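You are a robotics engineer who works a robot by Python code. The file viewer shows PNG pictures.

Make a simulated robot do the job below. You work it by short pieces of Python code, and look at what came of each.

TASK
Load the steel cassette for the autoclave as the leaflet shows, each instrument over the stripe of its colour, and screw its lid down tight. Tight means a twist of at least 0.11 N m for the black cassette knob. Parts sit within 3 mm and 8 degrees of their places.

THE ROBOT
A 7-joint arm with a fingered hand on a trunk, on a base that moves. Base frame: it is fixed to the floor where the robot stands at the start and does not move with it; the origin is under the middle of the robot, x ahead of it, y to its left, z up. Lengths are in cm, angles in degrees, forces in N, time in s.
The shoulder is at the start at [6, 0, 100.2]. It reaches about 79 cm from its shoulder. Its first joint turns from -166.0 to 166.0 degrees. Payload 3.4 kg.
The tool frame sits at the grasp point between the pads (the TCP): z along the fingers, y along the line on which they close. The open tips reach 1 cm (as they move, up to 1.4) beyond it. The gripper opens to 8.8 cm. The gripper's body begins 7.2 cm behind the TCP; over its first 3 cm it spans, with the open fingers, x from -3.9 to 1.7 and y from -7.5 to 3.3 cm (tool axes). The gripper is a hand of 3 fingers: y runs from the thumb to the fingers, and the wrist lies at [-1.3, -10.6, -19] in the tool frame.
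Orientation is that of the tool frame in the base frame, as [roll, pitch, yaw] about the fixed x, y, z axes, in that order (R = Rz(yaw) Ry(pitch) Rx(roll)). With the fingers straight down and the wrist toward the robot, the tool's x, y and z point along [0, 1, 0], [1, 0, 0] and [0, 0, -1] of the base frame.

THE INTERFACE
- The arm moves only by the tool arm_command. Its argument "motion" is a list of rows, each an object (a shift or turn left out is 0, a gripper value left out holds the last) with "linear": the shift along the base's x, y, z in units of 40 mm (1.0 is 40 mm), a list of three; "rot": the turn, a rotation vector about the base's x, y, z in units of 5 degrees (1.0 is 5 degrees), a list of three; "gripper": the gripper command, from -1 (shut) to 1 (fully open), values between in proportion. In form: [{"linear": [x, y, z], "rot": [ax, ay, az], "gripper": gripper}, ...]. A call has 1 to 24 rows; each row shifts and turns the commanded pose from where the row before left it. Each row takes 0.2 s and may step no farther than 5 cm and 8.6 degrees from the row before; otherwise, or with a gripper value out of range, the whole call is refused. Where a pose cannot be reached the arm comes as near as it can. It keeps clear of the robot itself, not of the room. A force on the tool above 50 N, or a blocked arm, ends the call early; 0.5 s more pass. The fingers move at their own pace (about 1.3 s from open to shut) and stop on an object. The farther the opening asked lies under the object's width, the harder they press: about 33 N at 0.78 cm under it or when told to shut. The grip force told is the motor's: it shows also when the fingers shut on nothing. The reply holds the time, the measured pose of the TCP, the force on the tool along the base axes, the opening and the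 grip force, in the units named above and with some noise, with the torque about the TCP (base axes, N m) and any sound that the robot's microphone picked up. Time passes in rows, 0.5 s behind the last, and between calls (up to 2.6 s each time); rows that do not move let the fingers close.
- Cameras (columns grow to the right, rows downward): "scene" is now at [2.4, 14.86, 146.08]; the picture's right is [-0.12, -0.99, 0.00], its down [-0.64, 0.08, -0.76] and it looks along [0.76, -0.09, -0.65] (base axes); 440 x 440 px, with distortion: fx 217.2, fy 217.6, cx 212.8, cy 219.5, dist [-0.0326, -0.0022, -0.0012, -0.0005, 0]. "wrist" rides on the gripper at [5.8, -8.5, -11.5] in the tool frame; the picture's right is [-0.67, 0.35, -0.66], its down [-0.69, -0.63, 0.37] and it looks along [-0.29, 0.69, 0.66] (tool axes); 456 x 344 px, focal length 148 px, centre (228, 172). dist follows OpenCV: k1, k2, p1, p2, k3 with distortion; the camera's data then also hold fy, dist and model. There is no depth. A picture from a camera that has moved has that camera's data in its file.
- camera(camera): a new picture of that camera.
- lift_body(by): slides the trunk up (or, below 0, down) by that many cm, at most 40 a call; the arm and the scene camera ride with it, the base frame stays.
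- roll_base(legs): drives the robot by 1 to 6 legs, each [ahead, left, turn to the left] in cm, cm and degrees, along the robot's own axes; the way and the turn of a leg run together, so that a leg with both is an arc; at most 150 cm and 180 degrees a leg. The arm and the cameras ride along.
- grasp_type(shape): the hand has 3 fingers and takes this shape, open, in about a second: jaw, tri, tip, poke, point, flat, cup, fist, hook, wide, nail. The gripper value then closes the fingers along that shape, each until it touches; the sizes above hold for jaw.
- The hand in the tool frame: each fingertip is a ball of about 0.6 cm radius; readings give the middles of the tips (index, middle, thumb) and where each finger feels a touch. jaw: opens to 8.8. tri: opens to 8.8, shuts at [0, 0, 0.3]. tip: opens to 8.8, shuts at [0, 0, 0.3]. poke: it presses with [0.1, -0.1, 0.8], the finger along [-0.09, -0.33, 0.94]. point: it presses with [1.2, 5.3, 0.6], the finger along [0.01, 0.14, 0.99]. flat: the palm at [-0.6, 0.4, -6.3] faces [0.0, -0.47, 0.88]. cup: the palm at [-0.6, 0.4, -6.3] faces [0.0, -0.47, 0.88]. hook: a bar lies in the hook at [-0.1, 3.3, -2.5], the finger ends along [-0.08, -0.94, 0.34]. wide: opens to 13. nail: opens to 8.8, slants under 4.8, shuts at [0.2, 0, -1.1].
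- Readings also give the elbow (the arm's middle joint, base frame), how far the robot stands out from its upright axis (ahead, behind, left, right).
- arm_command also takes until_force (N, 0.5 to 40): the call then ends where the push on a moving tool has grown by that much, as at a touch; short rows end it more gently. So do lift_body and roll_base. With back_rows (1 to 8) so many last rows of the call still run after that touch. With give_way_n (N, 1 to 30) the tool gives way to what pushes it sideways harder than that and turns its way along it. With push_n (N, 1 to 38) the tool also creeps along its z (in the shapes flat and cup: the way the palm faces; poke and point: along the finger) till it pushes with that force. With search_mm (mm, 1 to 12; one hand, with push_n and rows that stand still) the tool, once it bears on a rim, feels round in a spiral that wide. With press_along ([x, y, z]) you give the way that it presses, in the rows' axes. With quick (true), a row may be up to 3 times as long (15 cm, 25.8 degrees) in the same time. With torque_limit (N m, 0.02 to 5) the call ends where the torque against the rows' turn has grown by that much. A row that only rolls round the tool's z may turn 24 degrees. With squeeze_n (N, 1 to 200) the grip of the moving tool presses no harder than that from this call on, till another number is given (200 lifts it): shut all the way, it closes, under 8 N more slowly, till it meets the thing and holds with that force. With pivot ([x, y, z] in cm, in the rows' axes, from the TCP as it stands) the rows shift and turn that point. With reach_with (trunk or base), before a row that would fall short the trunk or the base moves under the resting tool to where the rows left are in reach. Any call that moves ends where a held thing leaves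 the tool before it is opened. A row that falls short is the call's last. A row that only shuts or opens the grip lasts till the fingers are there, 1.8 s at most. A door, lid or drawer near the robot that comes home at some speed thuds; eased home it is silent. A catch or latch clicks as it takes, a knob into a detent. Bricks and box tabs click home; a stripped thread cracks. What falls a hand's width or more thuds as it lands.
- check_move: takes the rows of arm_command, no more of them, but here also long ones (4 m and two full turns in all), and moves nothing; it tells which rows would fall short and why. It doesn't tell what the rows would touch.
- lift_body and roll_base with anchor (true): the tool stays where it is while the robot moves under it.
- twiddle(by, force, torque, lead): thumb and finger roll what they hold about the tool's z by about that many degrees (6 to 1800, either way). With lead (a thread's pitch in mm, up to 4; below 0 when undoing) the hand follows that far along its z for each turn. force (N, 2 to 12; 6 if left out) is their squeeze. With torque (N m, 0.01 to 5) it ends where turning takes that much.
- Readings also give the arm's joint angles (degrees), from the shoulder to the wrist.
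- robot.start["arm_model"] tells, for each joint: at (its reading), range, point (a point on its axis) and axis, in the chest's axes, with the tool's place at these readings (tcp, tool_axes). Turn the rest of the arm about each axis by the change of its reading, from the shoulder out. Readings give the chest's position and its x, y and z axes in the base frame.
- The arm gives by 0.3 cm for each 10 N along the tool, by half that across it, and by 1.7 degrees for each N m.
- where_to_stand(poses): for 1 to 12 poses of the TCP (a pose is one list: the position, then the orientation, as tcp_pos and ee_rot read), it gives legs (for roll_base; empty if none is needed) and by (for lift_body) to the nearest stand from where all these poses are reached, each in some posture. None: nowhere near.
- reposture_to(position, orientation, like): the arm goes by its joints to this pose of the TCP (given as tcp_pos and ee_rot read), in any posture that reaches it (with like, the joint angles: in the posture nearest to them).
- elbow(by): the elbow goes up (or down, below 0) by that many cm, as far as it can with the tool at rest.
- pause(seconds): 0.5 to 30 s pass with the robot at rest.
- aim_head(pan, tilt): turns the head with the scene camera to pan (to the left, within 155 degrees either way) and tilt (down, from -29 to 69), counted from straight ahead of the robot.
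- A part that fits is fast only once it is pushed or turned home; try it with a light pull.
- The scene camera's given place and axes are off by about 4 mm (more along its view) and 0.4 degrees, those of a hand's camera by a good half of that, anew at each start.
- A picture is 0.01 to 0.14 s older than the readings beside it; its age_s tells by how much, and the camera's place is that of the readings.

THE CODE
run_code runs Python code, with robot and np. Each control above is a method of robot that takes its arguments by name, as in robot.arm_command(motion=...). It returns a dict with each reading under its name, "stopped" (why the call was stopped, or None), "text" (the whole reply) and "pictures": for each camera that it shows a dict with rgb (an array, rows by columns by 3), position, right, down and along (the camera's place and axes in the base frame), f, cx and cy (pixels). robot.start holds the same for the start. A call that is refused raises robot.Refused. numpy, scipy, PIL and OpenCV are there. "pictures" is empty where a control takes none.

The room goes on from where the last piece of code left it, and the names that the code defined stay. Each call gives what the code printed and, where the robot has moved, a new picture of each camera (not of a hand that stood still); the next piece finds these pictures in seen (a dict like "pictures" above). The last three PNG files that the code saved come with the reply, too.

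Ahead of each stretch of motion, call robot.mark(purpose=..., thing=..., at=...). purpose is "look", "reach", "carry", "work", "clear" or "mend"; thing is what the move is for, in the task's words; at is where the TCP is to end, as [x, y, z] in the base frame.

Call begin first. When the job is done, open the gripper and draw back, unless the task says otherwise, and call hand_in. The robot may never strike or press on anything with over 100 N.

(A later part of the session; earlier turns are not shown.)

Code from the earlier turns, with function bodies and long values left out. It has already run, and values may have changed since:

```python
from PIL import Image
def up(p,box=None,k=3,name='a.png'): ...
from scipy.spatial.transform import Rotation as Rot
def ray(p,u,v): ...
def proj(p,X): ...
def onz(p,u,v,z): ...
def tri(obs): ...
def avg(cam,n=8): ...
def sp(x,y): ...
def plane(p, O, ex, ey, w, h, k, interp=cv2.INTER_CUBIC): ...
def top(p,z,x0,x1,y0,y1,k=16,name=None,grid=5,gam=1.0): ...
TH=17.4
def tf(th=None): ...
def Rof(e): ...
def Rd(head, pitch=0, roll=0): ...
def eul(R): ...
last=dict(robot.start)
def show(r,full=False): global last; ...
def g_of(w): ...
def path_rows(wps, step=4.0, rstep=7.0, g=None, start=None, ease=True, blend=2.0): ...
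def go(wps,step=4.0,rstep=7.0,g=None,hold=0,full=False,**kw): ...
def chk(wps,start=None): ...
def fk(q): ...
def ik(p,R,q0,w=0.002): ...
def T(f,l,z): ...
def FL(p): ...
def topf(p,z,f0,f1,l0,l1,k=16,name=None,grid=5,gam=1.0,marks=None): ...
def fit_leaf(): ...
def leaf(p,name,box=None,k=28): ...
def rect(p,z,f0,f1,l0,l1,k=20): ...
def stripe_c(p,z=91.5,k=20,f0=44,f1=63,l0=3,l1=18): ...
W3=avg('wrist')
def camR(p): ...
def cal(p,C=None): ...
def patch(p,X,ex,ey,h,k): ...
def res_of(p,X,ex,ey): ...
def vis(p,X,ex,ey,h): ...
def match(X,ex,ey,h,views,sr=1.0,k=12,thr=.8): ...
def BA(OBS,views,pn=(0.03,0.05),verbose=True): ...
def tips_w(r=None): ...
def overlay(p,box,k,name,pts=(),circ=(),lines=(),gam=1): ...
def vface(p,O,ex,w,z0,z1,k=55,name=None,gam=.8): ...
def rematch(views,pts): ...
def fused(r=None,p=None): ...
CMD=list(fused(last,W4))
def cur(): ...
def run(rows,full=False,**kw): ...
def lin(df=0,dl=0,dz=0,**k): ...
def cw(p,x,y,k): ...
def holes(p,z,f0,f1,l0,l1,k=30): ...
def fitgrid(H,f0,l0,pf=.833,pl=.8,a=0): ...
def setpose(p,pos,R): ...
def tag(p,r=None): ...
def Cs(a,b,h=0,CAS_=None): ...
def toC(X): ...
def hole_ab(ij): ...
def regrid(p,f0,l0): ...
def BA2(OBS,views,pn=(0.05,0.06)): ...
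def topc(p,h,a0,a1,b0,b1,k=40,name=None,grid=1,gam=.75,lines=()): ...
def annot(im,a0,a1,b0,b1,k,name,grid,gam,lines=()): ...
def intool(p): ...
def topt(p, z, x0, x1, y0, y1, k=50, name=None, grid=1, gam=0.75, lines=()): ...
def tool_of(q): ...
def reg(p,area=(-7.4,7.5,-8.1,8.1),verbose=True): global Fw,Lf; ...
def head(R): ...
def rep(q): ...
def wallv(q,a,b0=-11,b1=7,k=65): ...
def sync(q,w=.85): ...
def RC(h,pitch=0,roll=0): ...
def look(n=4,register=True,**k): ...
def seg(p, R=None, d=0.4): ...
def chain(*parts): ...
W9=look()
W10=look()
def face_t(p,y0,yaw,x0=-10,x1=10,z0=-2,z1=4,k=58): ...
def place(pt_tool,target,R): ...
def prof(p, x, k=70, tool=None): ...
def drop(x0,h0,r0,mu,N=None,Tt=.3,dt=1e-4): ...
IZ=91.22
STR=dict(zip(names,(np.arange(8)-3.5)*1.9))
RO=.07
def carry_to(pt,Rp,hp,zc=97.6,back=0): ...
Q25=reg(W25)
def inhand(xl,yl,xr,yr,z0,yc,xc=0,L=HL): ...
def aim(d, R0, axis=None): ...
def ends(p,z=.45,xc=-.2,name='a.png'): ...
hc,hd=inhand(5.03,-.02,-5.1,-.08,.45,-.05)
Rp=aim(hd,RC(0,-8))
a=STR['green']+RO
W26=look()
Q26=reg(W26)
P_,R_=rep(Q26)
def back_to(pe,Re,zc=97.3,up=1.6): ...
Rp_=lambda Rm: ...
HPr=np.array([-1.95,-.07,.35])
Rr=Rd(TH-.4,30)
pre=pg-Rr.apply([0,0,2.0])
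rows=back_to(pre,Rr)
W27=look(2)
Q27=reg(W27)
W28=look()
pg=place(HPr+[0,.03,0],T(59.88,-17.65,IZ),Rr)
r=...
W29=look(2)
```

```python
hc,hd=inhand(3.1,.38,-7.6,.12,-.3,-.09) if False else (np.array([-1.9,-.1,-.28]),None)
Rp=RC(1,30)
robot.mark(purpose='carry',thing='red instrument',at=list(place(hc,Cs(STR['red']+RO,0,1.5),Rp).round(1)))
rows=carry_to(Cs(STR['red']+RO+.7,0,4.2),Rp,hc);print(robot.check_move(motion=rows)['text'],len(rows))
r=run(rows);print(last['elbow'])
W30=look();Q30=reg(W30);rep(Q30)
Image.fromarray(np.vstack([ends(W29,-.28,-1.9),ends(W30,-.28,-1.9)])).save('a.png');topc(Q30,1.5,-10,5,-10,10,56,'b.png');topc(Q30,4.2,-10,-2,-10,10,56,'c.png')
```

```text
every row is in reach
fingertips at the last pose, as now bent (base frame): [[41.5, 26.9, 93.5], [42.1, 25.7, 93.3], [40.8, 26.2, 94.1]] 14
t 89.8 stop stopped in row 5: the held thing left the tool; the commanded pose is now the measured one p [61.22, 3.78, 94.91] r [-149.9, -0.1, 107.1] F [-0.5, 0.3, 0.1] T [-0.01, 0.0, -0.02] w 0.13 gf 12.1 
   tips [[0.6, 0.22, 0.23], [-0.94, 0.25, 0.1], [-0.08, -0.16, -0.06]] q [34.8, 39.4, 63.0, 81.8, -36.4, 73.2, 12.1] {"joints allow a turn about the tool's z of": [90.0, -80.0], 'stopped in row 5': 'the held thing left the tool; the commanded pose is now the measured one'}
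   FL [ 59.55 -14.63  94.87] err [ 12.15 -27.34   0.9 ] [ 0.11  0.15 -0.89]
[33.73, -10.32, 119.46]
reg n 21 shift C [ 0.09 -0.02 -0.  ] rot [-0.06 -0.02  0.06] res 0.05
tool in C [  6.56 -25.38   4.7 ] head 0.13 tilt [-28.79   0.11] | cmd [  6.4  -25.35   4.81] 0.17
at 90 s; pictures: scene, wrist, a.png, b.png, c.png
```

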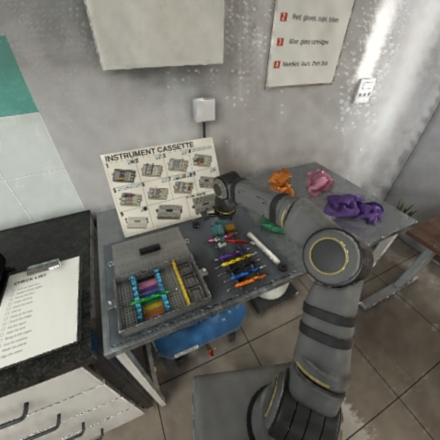

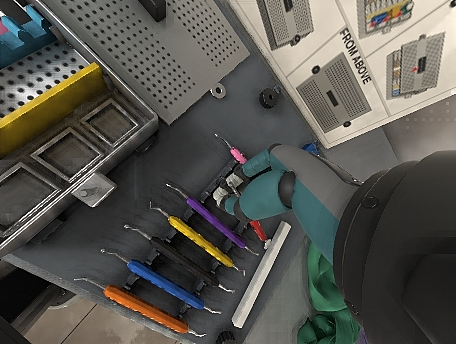

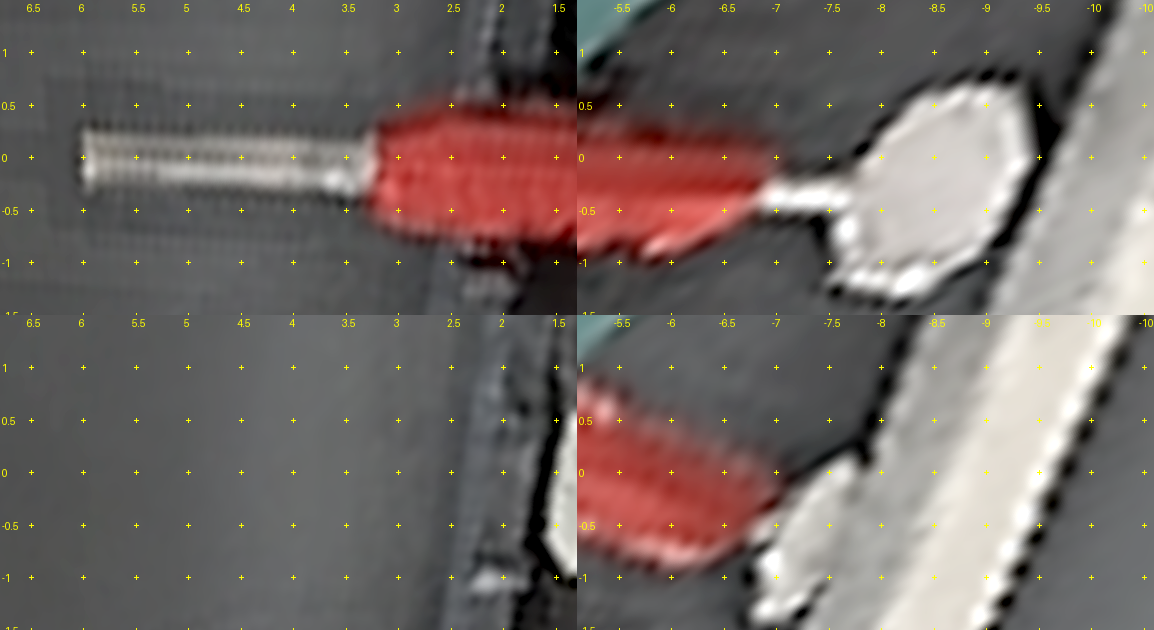

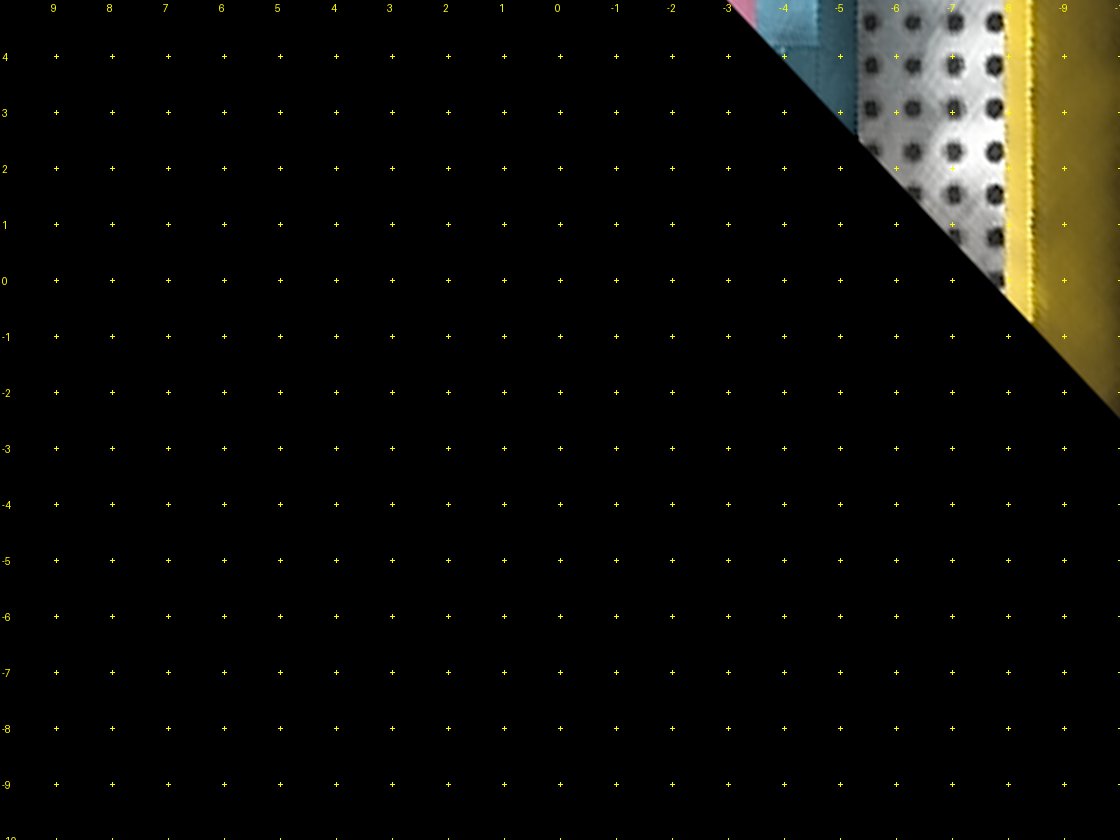

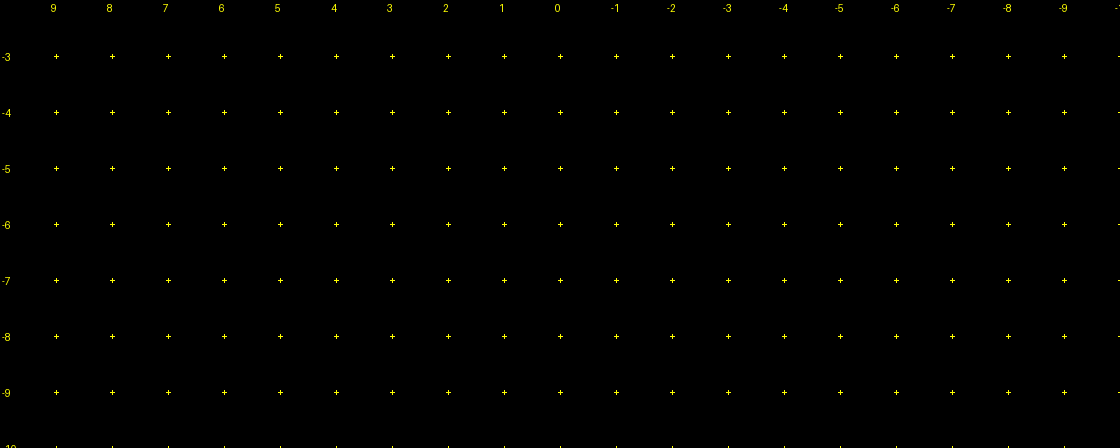

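```python
print(last['text'])
S30=avg('scene',4)
up(W30,(170,130,330,290),7,'a.png');up(S30,(190,180,290,290),10,'b.png');topf(cal(W30),IZ,50,72,-30,-7,48,'c.png',grid=1,gam=.8,marks=[FL(t) for t in tips_w()])
```

```text
t: 89.8
tcp_pos: [61.22, 3.78, 94.91]
ee_rot: [-149.9, -0.1, 107.1]
wrist_force: [-0.5, 0.3, 0.1]
torque: [-0.01, 0.0, -0.02]
width: 0.13
gripper_force: 12.1
shape: jaw
fingertips: [[0.6, 0.22, 0.23], [-0.94, 0.25, 0.1], [-0.08, -0.16, -0.06]]
joint angles: [34.8, 39.4, 63.0, 81.8, -36.4, 73.2, 12.1]
elbow: [33.73, -10.32, 119.46]
joints allow a turn about the tool's z of: [90.0, -80.0]
trunk travel left (down, up): [-47.4, 11.6]
robot x, y, heading: [11.81, -3.1, 0.0]
stands out: [56.7, 26.7, 26.6, 26.6]
chest position: [11.38, -2.82, 100.1]
chest axes: [[1.0, 0.0, -0.0001], [0.0, 1.0, -0.0004], [0.0001, 0.0004, 1.0]]
head pan, tilt: [-6.7, 40.4]
stopped in row 5: the held thing left the tool; the commanded pose is now the measured one
at 90 s; pictures: a.png, b.png, c.png
```

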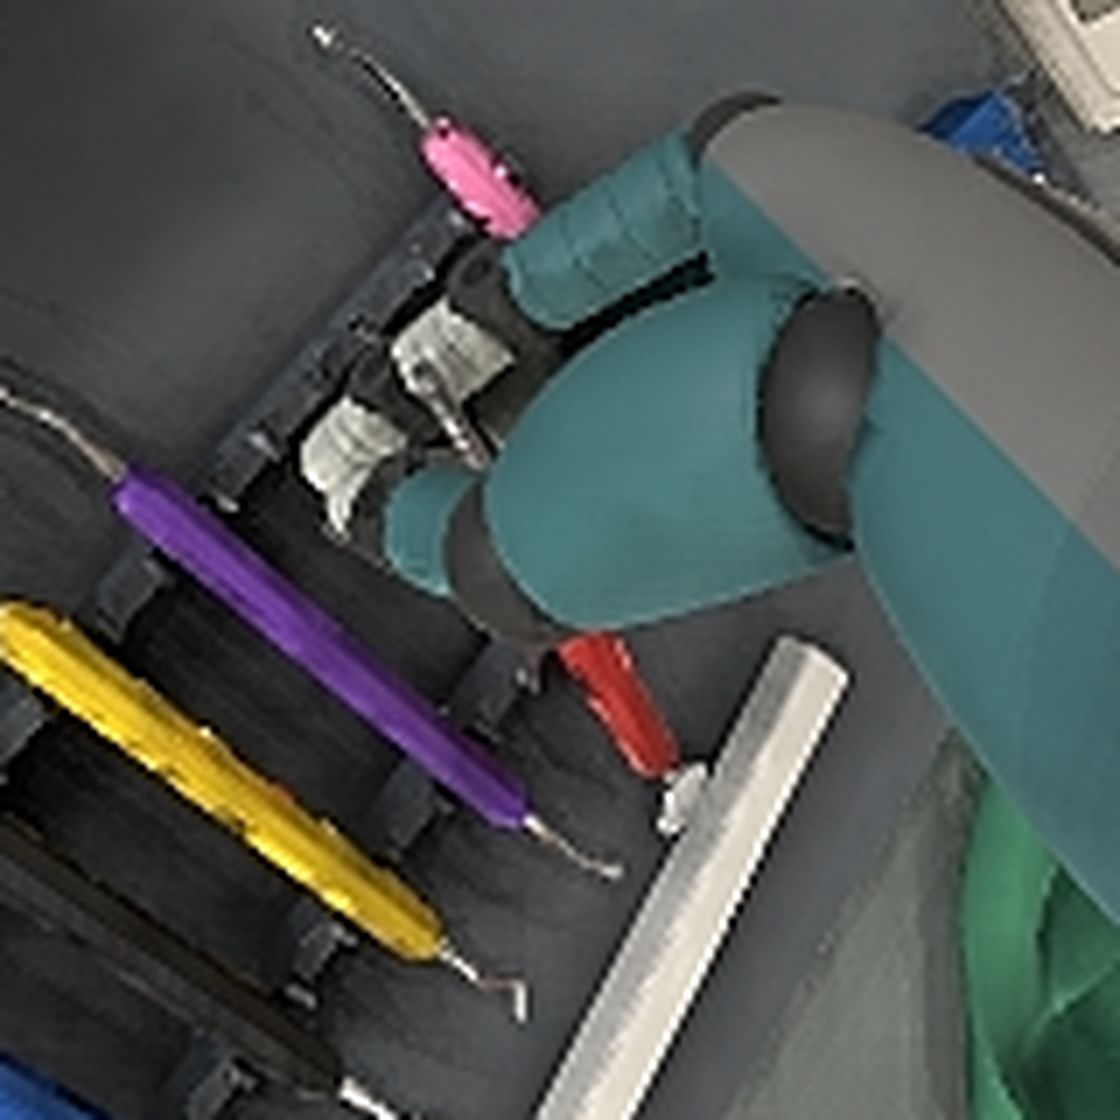

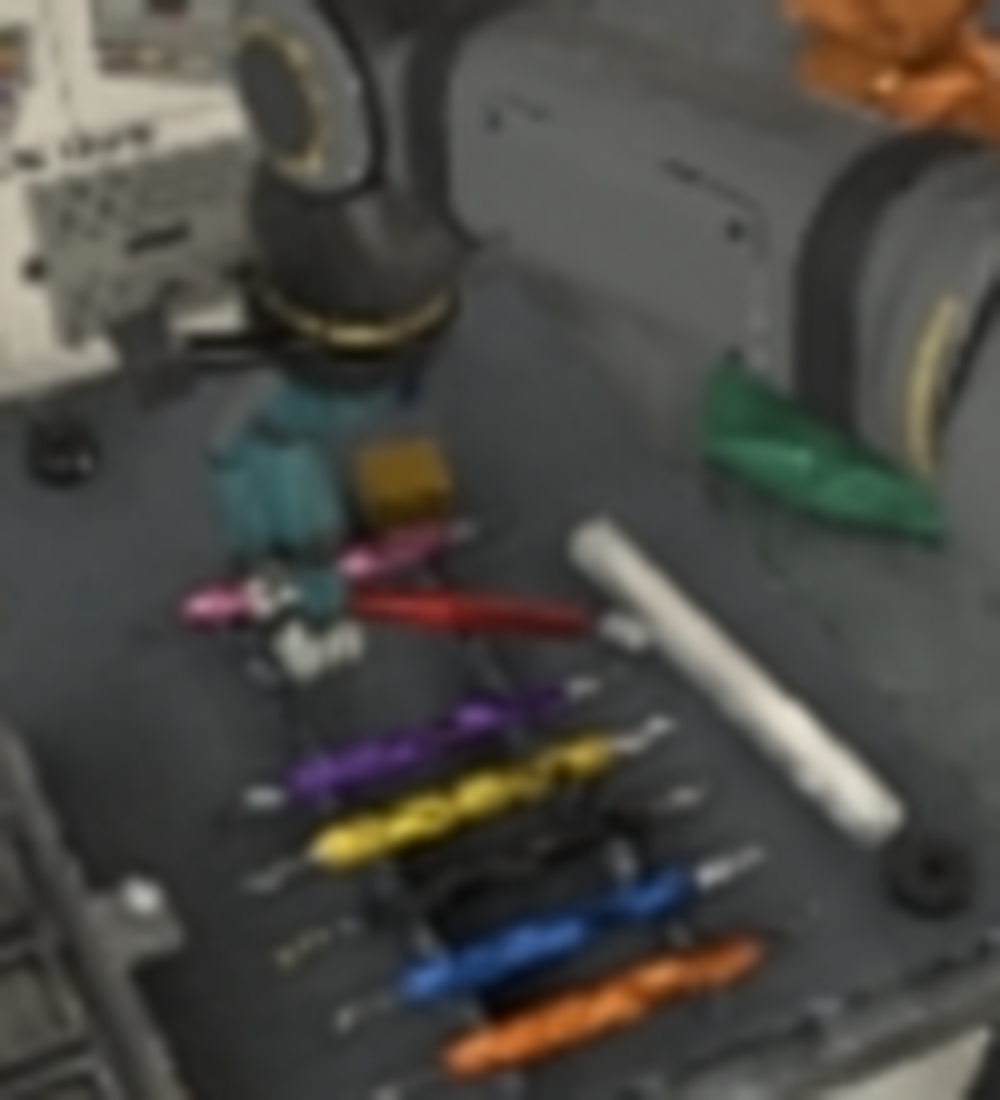

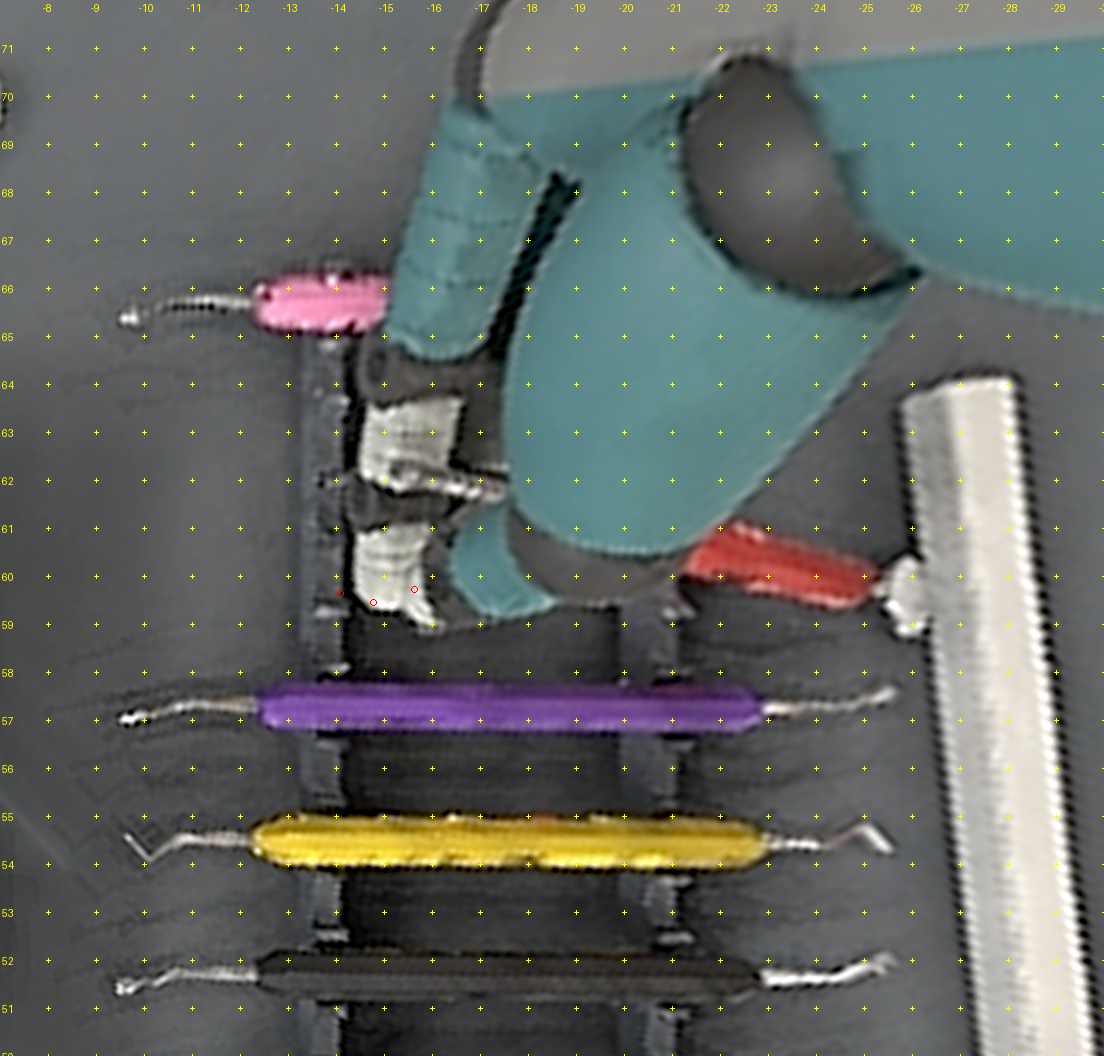

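```python
def w30(x,y):return (cal(W30),170+x/7-.5,130+y/7-.5)
def s30(x,y):return (cal(S30),190+x/10-.5,180+y/10-.5)
for n,a,b in[('purpleR',(528,818),(566,692)),('yellowR',(440,945),(614,747)),('purpleL',(120,478),(288,784)),('redR',(667,776),(592,622)),('mirror',(692,802),(624,632))]:
    X_,e=tri([w30(*a),s30(*b)]);print(n,FL(X_).round(2),e)
o1,d1=ray(*w30(422,372));o2,d2=ray(*w30(667,776))
o3,d3=ray(*s30(352,603));o4,d4=ray(*s30(592,622));n=np.cross(d3,d4);n/=np.linalg.norm(n)
A=o1+d1*((o3-o1)@n)/(d1@n);B=o2+d2*((o3-o2)@n)/(d2@n);print(FL(A).round(2),FL(B).round(2),np.linalg.norm(A-B))
P_,R_=W30['tcp'];print(R_.inv().apply(A-P_).round(2),R_.inv().apply(B-P_).round(2))
# white bar
for p,nm in((W9,'9'),(W10,'10'),(W28,'28'),(W3,'3')):print(nm,FL(cal(p)['position']).round(1))
Image.fromarray(np.hstack([topf(cal(p),89.7,44,68,-33,-22,26,grid=1,gam=.8) for p in(W9,W10,W28,W30)])).save('a.png')
```

```text
purpleR [ 57.23 -22.71  91.34] [0.12, 0.12]
yellowR [ 54.48 -22.86  91.26] [0.03, 0.03]
purpleL [ 57.27 -12.28  91.51] [0.01, 0.01]
redR [ 59.66 -25.13  91.29] [0.04, 0.04]
mirror [ 59.6  -26.61  90.47] [0.24, 0.24]
[ 60.98 -13.42  96.16] [ 59.69 -25.38  91.09] 13.050687395421162
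[ 1.24  0.45 -1.88] [-10.73   1.93   3.09]
9 [ 75.8 -23.7 106.7]
10 [ 75.4 -23.8 102.4]
28 [ 59.5  -9.6 107.6]
3 [ 63.1  -8.9 109.9]
at 90 s; pictures: a.png
```

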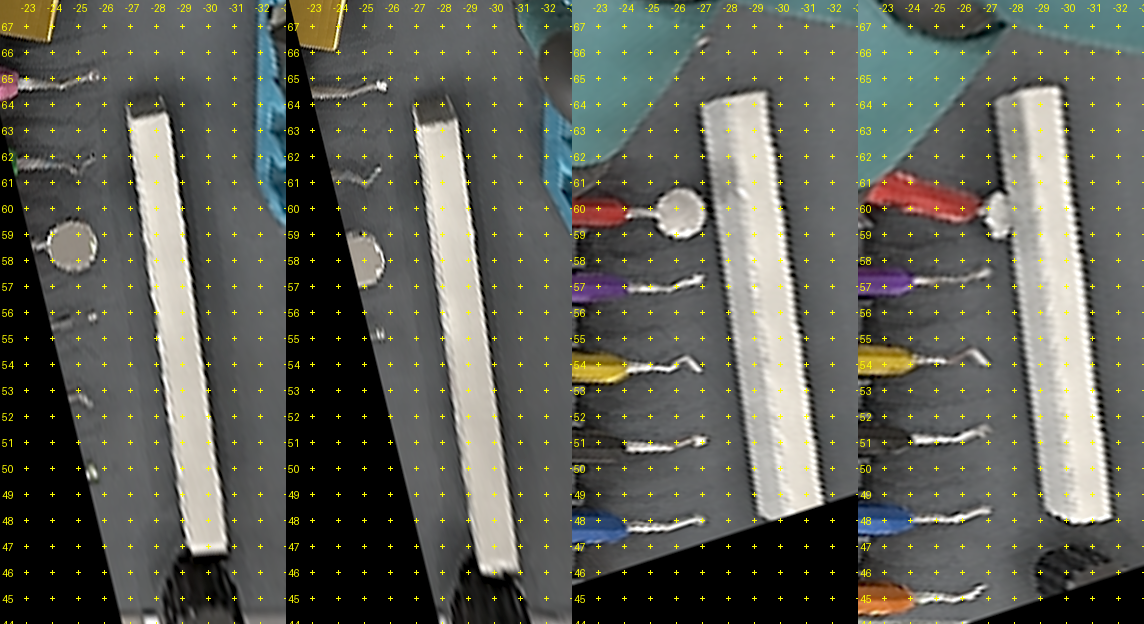

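```python
robot.mark(purpose='mend',thing='red instrument',at=list(T(59.6,-12,91.1).round(1)))
CMD[0],CMD[1]=fused(last,W30)
r=run(chain((T(59.5,-14.0,93.8),Rd(TH,20),.5),(T(59.55,-13.4,92.9),Rd(TH,10),.45),(T(59.6,-12.4,92.6),Rd(TH,4),.4)),until_force=4)
W31=look();S31=avg('scene',4)
up(W31,(140,100,330,290),6,'a.png');up(S31,(190,180,290,290),10,'b.png');topf(cal(W31),IZ,50,70,-30,-7,48,'c.png',grid=1,gam=.8,marks=[FL(t) for t in tips_w()])
```

```text
t 92.1 stop None p [60.56, 6.06, 92.58] r [-176.1, 0.1, 107.4] F [0.5, -0.8, -0.4] T [0.0, 0.01, -0.01] w 0.13 gf 12.4 
   tips [[0.6, 0.22, 0.23], [-0.94, 0.25, 0.1], [-0.08, -0.16, -0.06]] q [58.6, 22.2, 75.7, 114.3, -36.3, 30.0, 19.2] {"joints allow a turn about the tool's z of": [140.0, -130.0]}
   FL [ 59.58 -12.31  92.58] err [-0.02  0.09 -0.02] [-0.1  -0.15 -0.05]
at 92 s; pictures: scene, wrist, a.png, b.png, c.png
```

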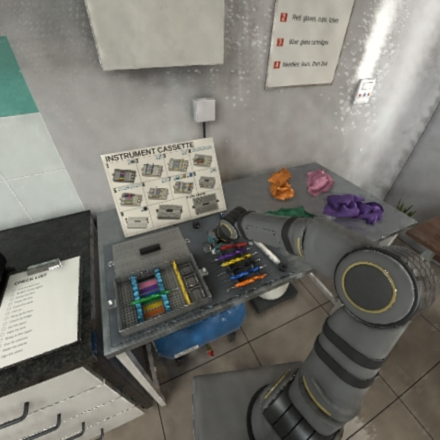

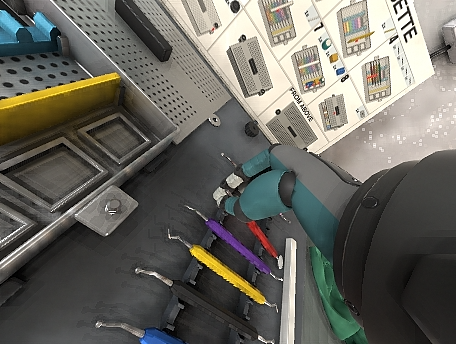

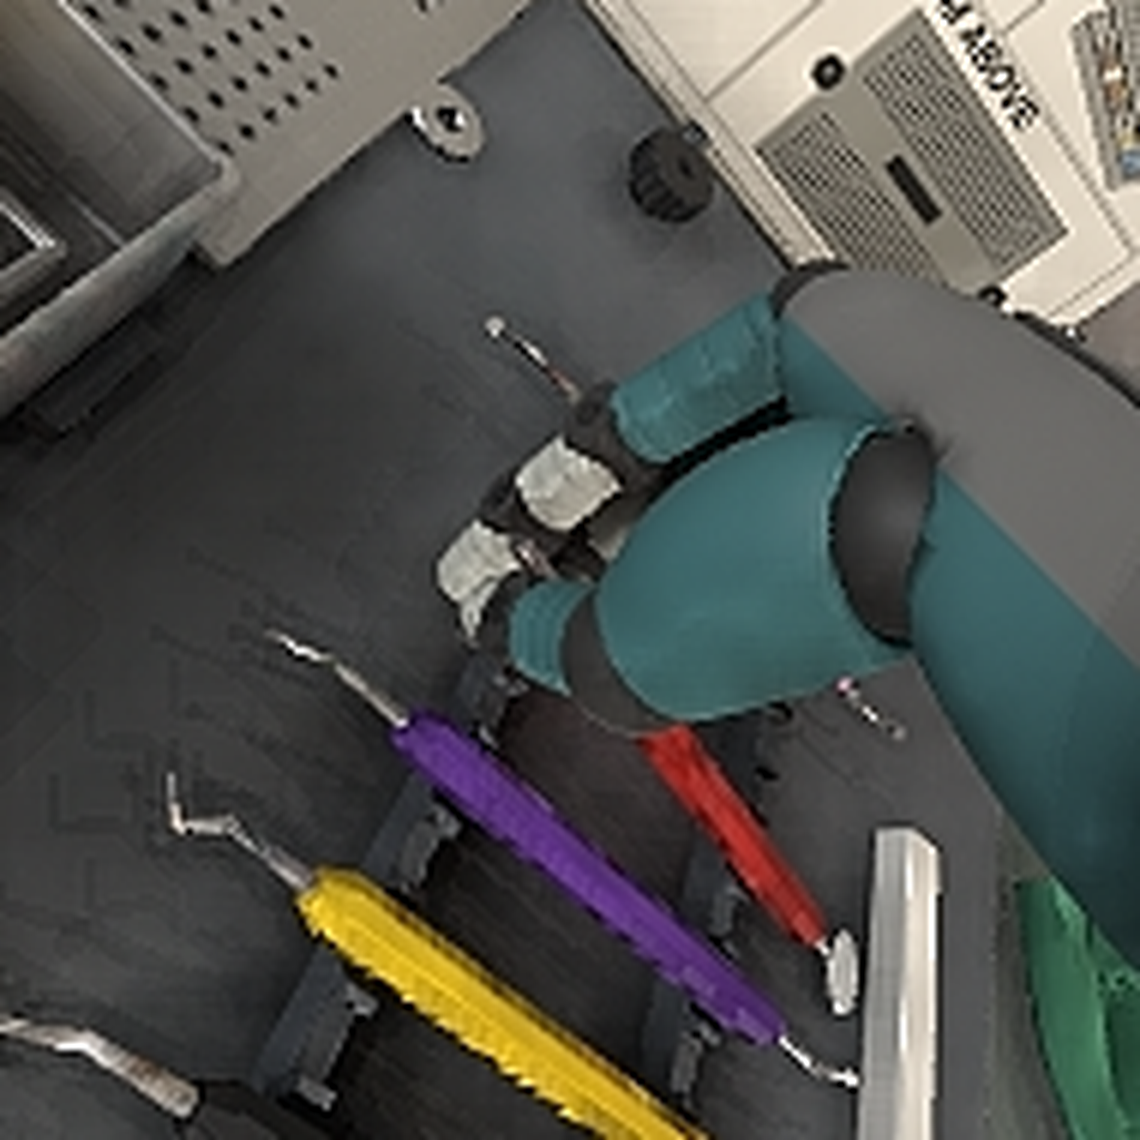

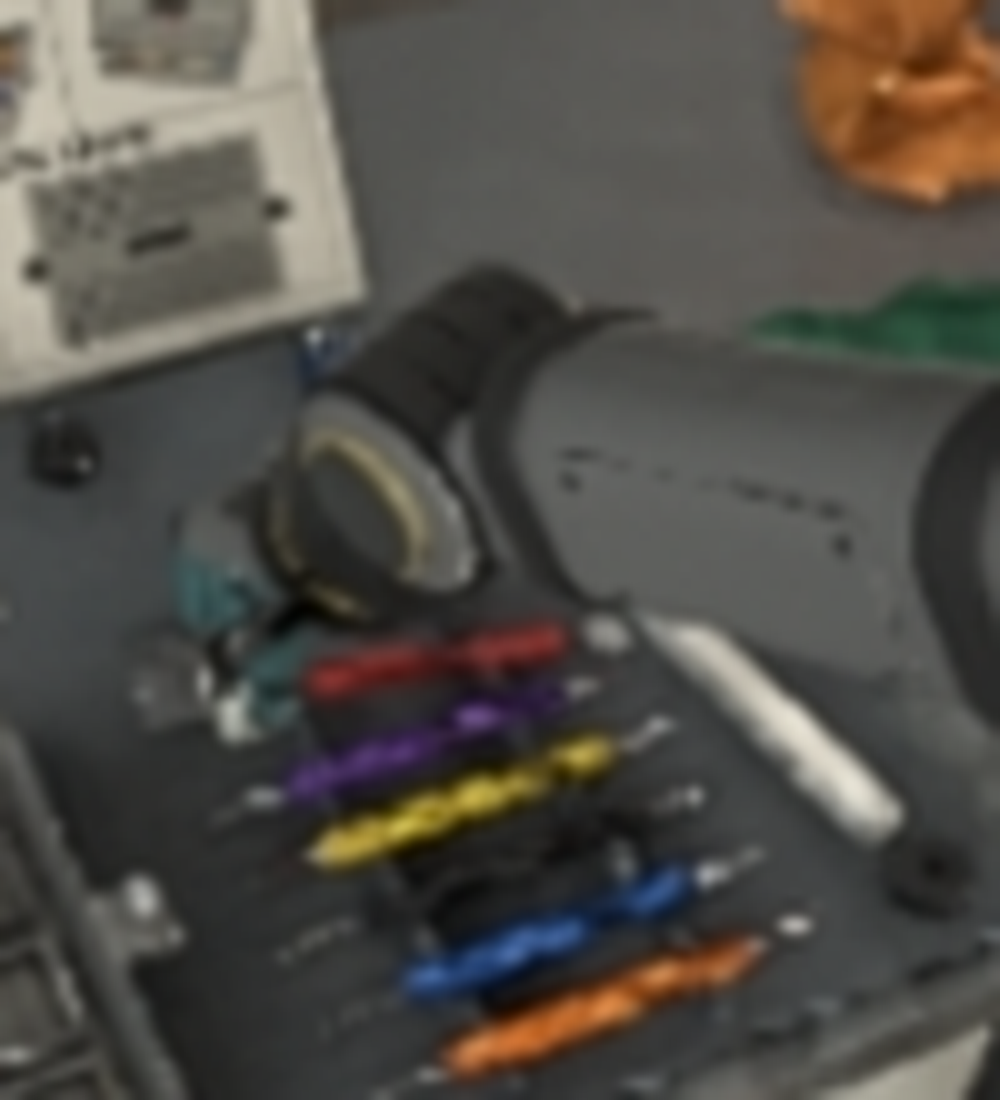

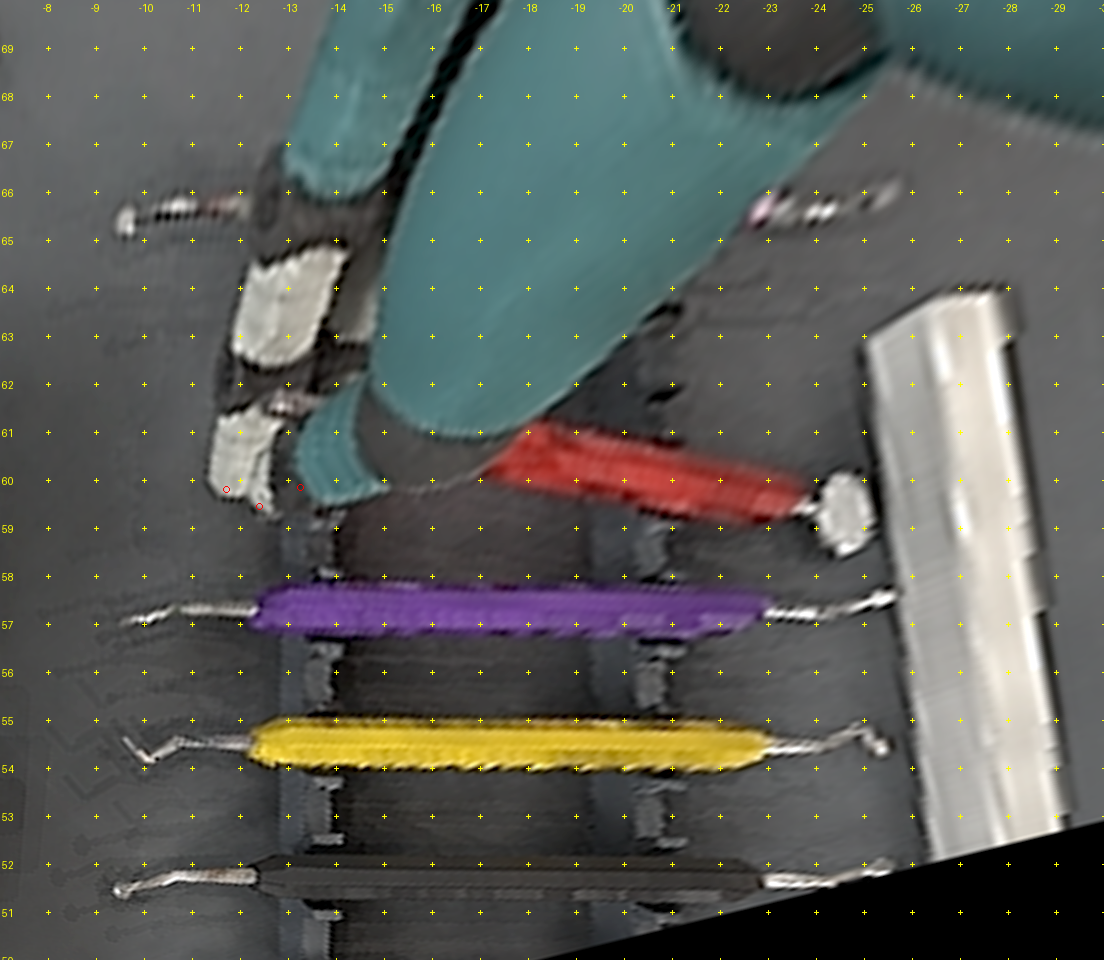

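```python
r=run(chain((T(59.65,-11.7,92.1),Rd(TH,0),.35),(T(59.65,-11.65,90.85),None,.3)),until_force=3)
W32=look();S32=avg('scene',4)
up(W32,(140,100,330,290),6,'a.png');up(S32,(190,180,290,290),10,'b.png');topf(cal(W32),IZ,50,70,-30,-7,48,'c.png',grid=1,gam=.8,marks=[FL(t) for t in tips_w()])
```

```text
t 94.1 stop None p [60.41, 6.95, 90.78] r [179.8, -0.2, 107.3] F [-0.2, 0.3, 0.4] T [-0.02, 0.01, -0.02] w 0.13 gf 12.3 
   tips [[0.6, 0.22, 0.23], [-0.94, 0.25, 0.1], [-0.08, -0.16, -0.06]] q [56.1, 19.2, 71.4, 119.6, -38.8, 20.1, 23.8] {"joints allow a turn about the tool's z of": [170.0, -150.0]}
   FL [ 59.67 -11.49  90.77] err [ 0.02  0.16 -0.08] [ 0.25 -0.17 -0.15]
at 94 s; pictures: scene, wrist, a.png, b.png, c.png
```

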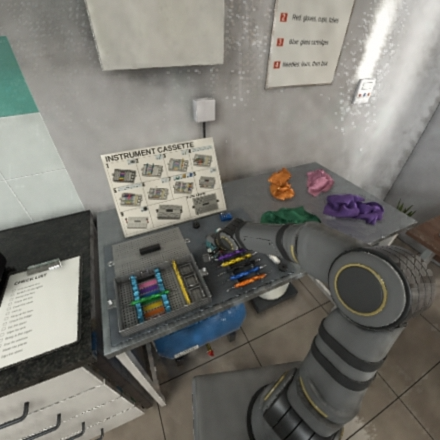

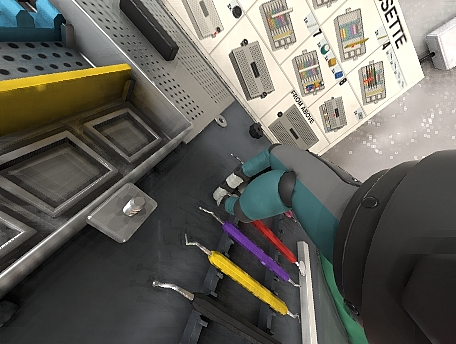

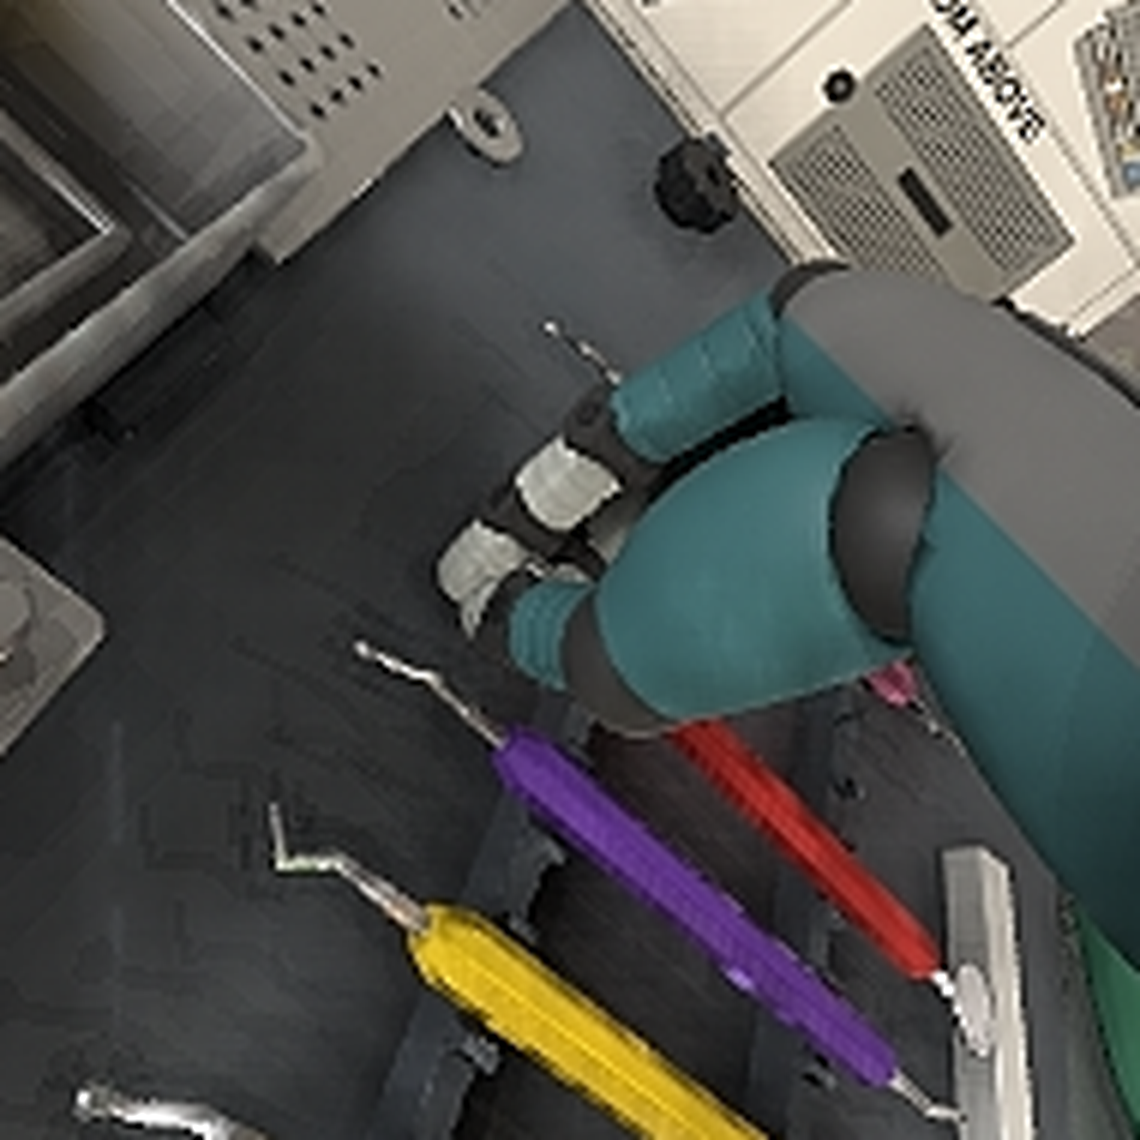

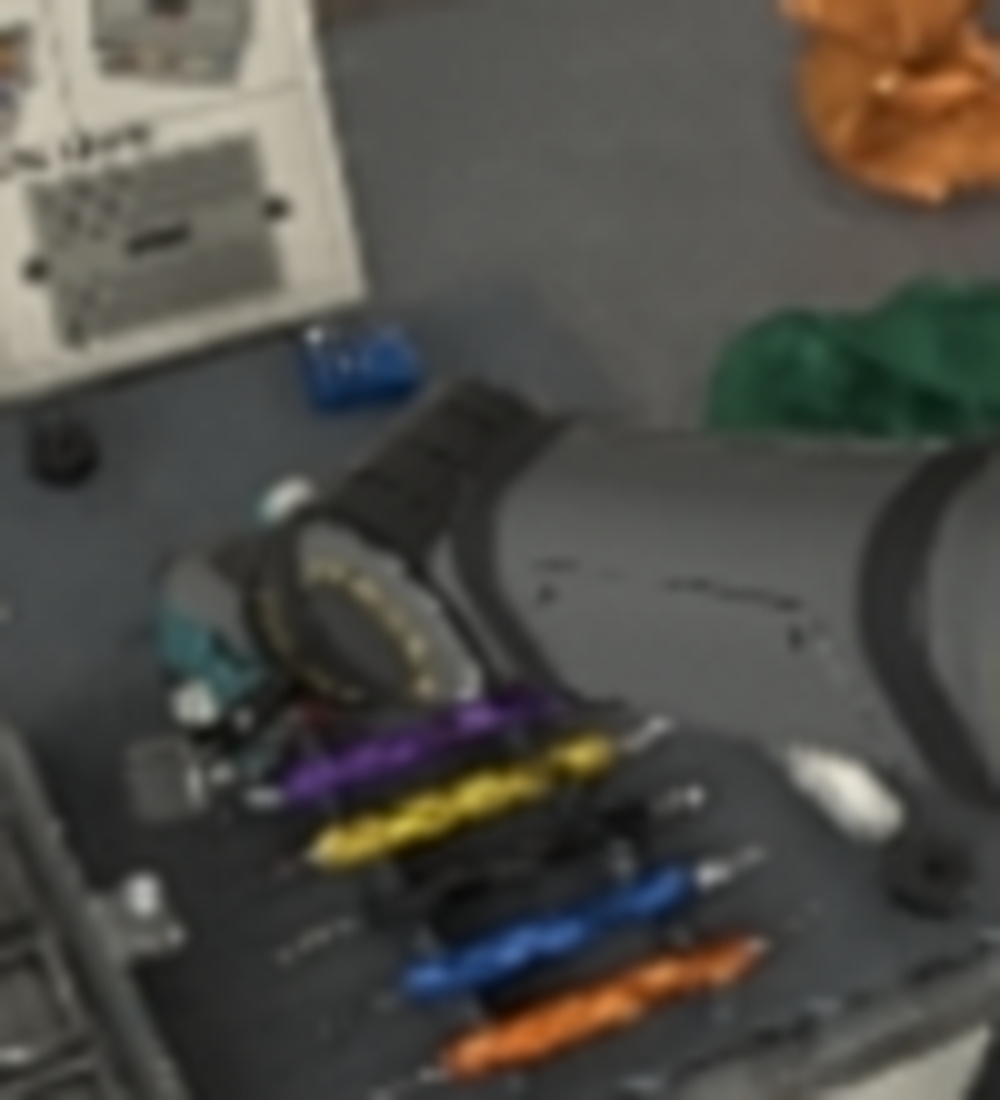

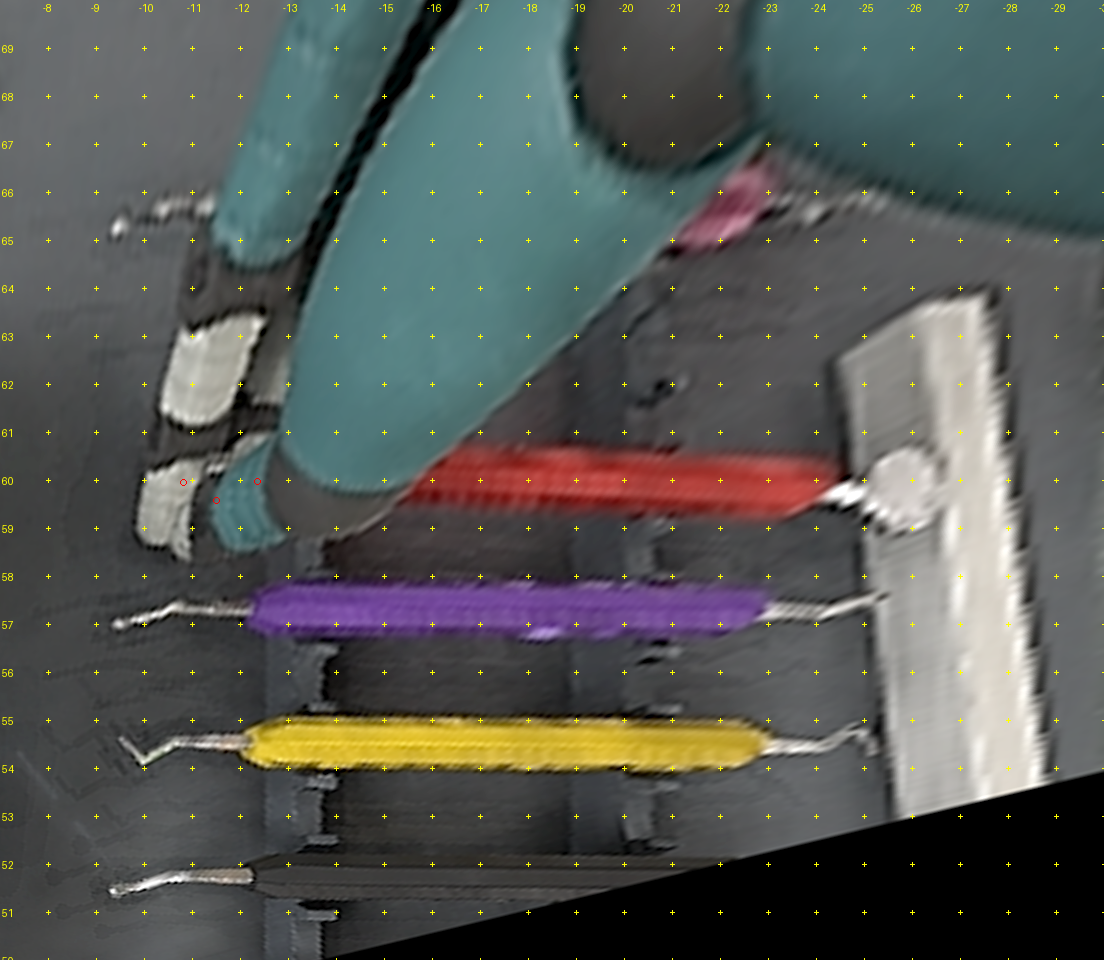

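```python
r=run([lin(df=.35,dl=.1,gripper=g_of(1.45)),{},lin(df=.1,dz=.9),lin(dz=1.1)])
HPr=np.array([-1.9,-.07,.47]);Rr=Rd(TH-.6,27);pg=place(HPr,T(60.0,-19.1,IZ),Rr);pre=pg-Rr.apply([0,0,2.0])
robot.mark(purpose='mend',thing='red instrument',at=list(pg.round(1)))
r=go([(T(60.6,-14.3,93.8),Rd(TH,14)),(pre,Rr)],step=2,rstep=6)
W33=look();topf(cal(W33),IZ,53,71,-29,-8,52,'b.png',grid=1,gam=.8,marks=[FL(t) for t in tips_w()]);print(FL(pg),[FL(t).round(2) for t in tips_w()])
```

```text
t 95.5 stop None p [60.88, 7.02, 92.69] r [179.8, -0.2, 107.3] F [0.6, -0.2, -0.1] T [0.0, 0.0, -0.01] w 1.31 gf 0.0 
   tips [[0.55, 1.28, 0.4], [-0.88, 1.3, 0.25], [0.06, -1.33, 0.22]] q [59.5, 19.1, 76.0, 117.1, -35.8, 23.8, 20.9] {"joints allow a turn about the tool's z of": [150.0, -140.0]}
   FL [ 60.12 -11.51  92.72] err [ 0.01  0.   -0.11] [ 0.17 -0.18 -0.13]
t 97.3 stop None p [63.77, 1.93, 93.36] r [-153.0, 0.1, 106.8] F [0.0, -1.0, 0.2] T [0.04, 0.02, 0.01] w 1.34 gf 0.0 
   tips [[0.55, 1.28, 0.4], [-0.88, 1.3, 0.25], [0.06, -1.33, 0.22]] q [34.9, 41.9, 60.2, 79.6, -37.8, 69.2, 9.2] {"joints allow a turn about the tool's z of": [100.0, -70.0]}
   FL [ 61.37 -17.24  93.38] err [ 0.16 -0.03 -0.01] [-0.05  0.1  -0.02]
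[ 60.29562726 -17.20299173  91.60699373] [array([ 62.39, -16.69,  92.42]), array([ 62.46, -18.12,  92.55]), array([ 60.14, -17.15,  93.77])]
at 97 s; pictures: scene, wrist, b.png
```

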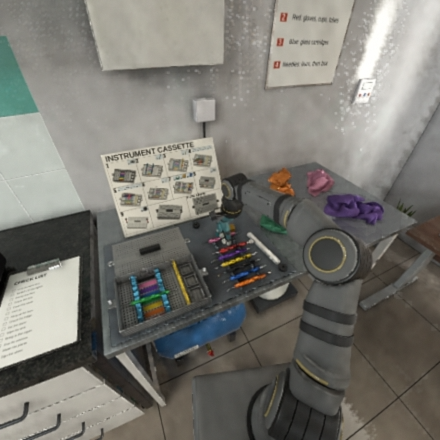

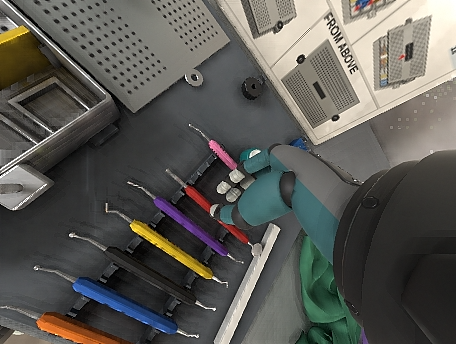

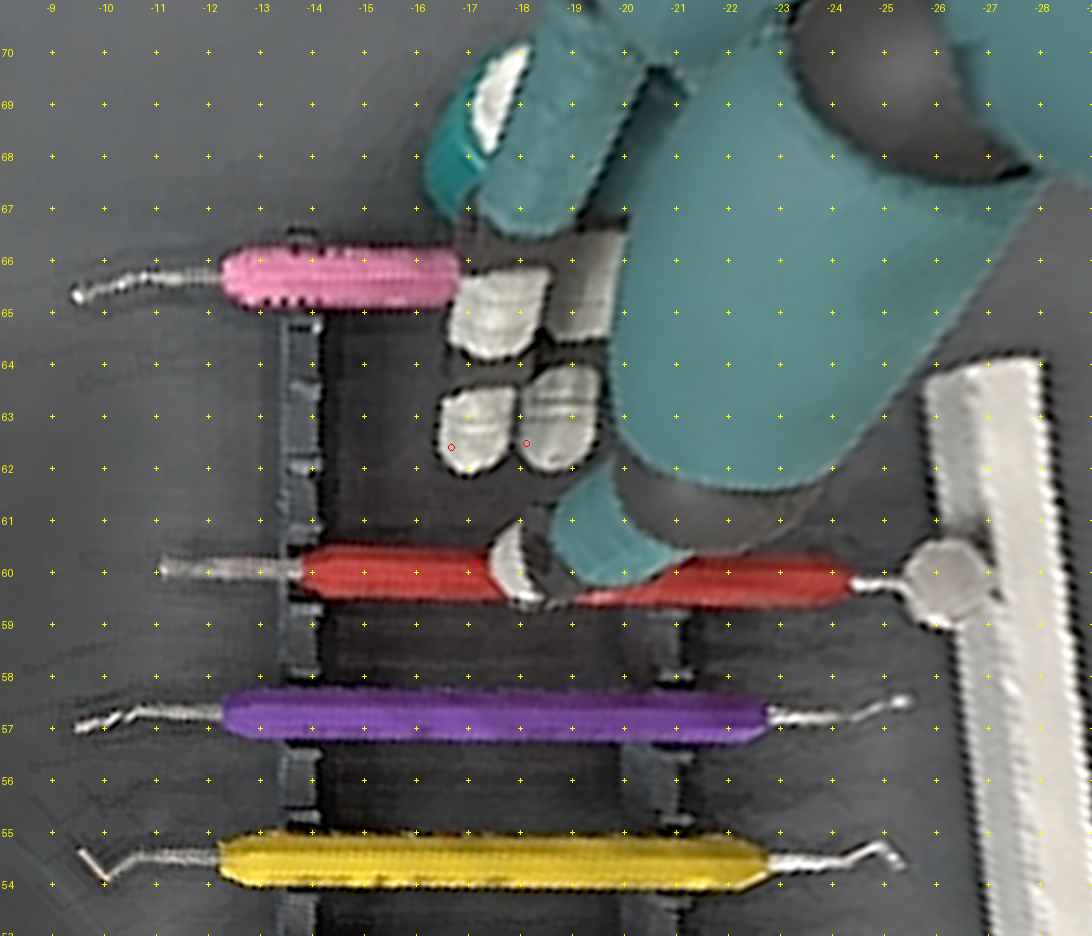

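```python
sync(cal(W33),.3)
Rr=Rd(TH-.8,27);pg=place(HPr,T(59.93,-19.07,IZ-.03),Rr)
r=run(chain((pg-Rr.apply([0,0,1.2]),Rr,.45),(pg,Rr,.4)),until_force=3)
W34=look();P_,R_=W34['tcp']
print(FL(P_).round(2),FL(pg).round(2),R_.inv().apply(T(59.95,-17.2,IZ-.04)-P_).round(2))
topt(W34,.47,-12,8,-3.5,3.5,56,'a.png');topf(cal(W34),IZ,53,67,-29,-8,52,'b.png',grid=1,gam=.8)
```

```text
t 99.1 stop None p [62.61, 1.6, 91.59] r [-153.0, 0.0, 106.8] F [0.2, -1.0, -0.3] T [0.03, 0.0, -0.01] w 1.34 gf 0.0 
   tips [[0.55, 1.28, 0.4], [-0.88, 1.3, 0.25], [0.06, -1.33, 0.22]] q [38.2, 41.7, 61.9, 85.4, -39.4, 65.6, 11.0] {"joints allow a turn about the tool's z of": [100.0, -80.0]}
   FL [ 60.22 -17.17  91.59] err [-0.01 -0.    0.01] [-0.05  0.03  0.2 ]
[ 60.22 -17.22  91.53] [ 60.23 -17.17  91.58] [ 0.02 -0.08  0.44]
at 99 s; pictures: scene, wrist, a.png, b.png
```

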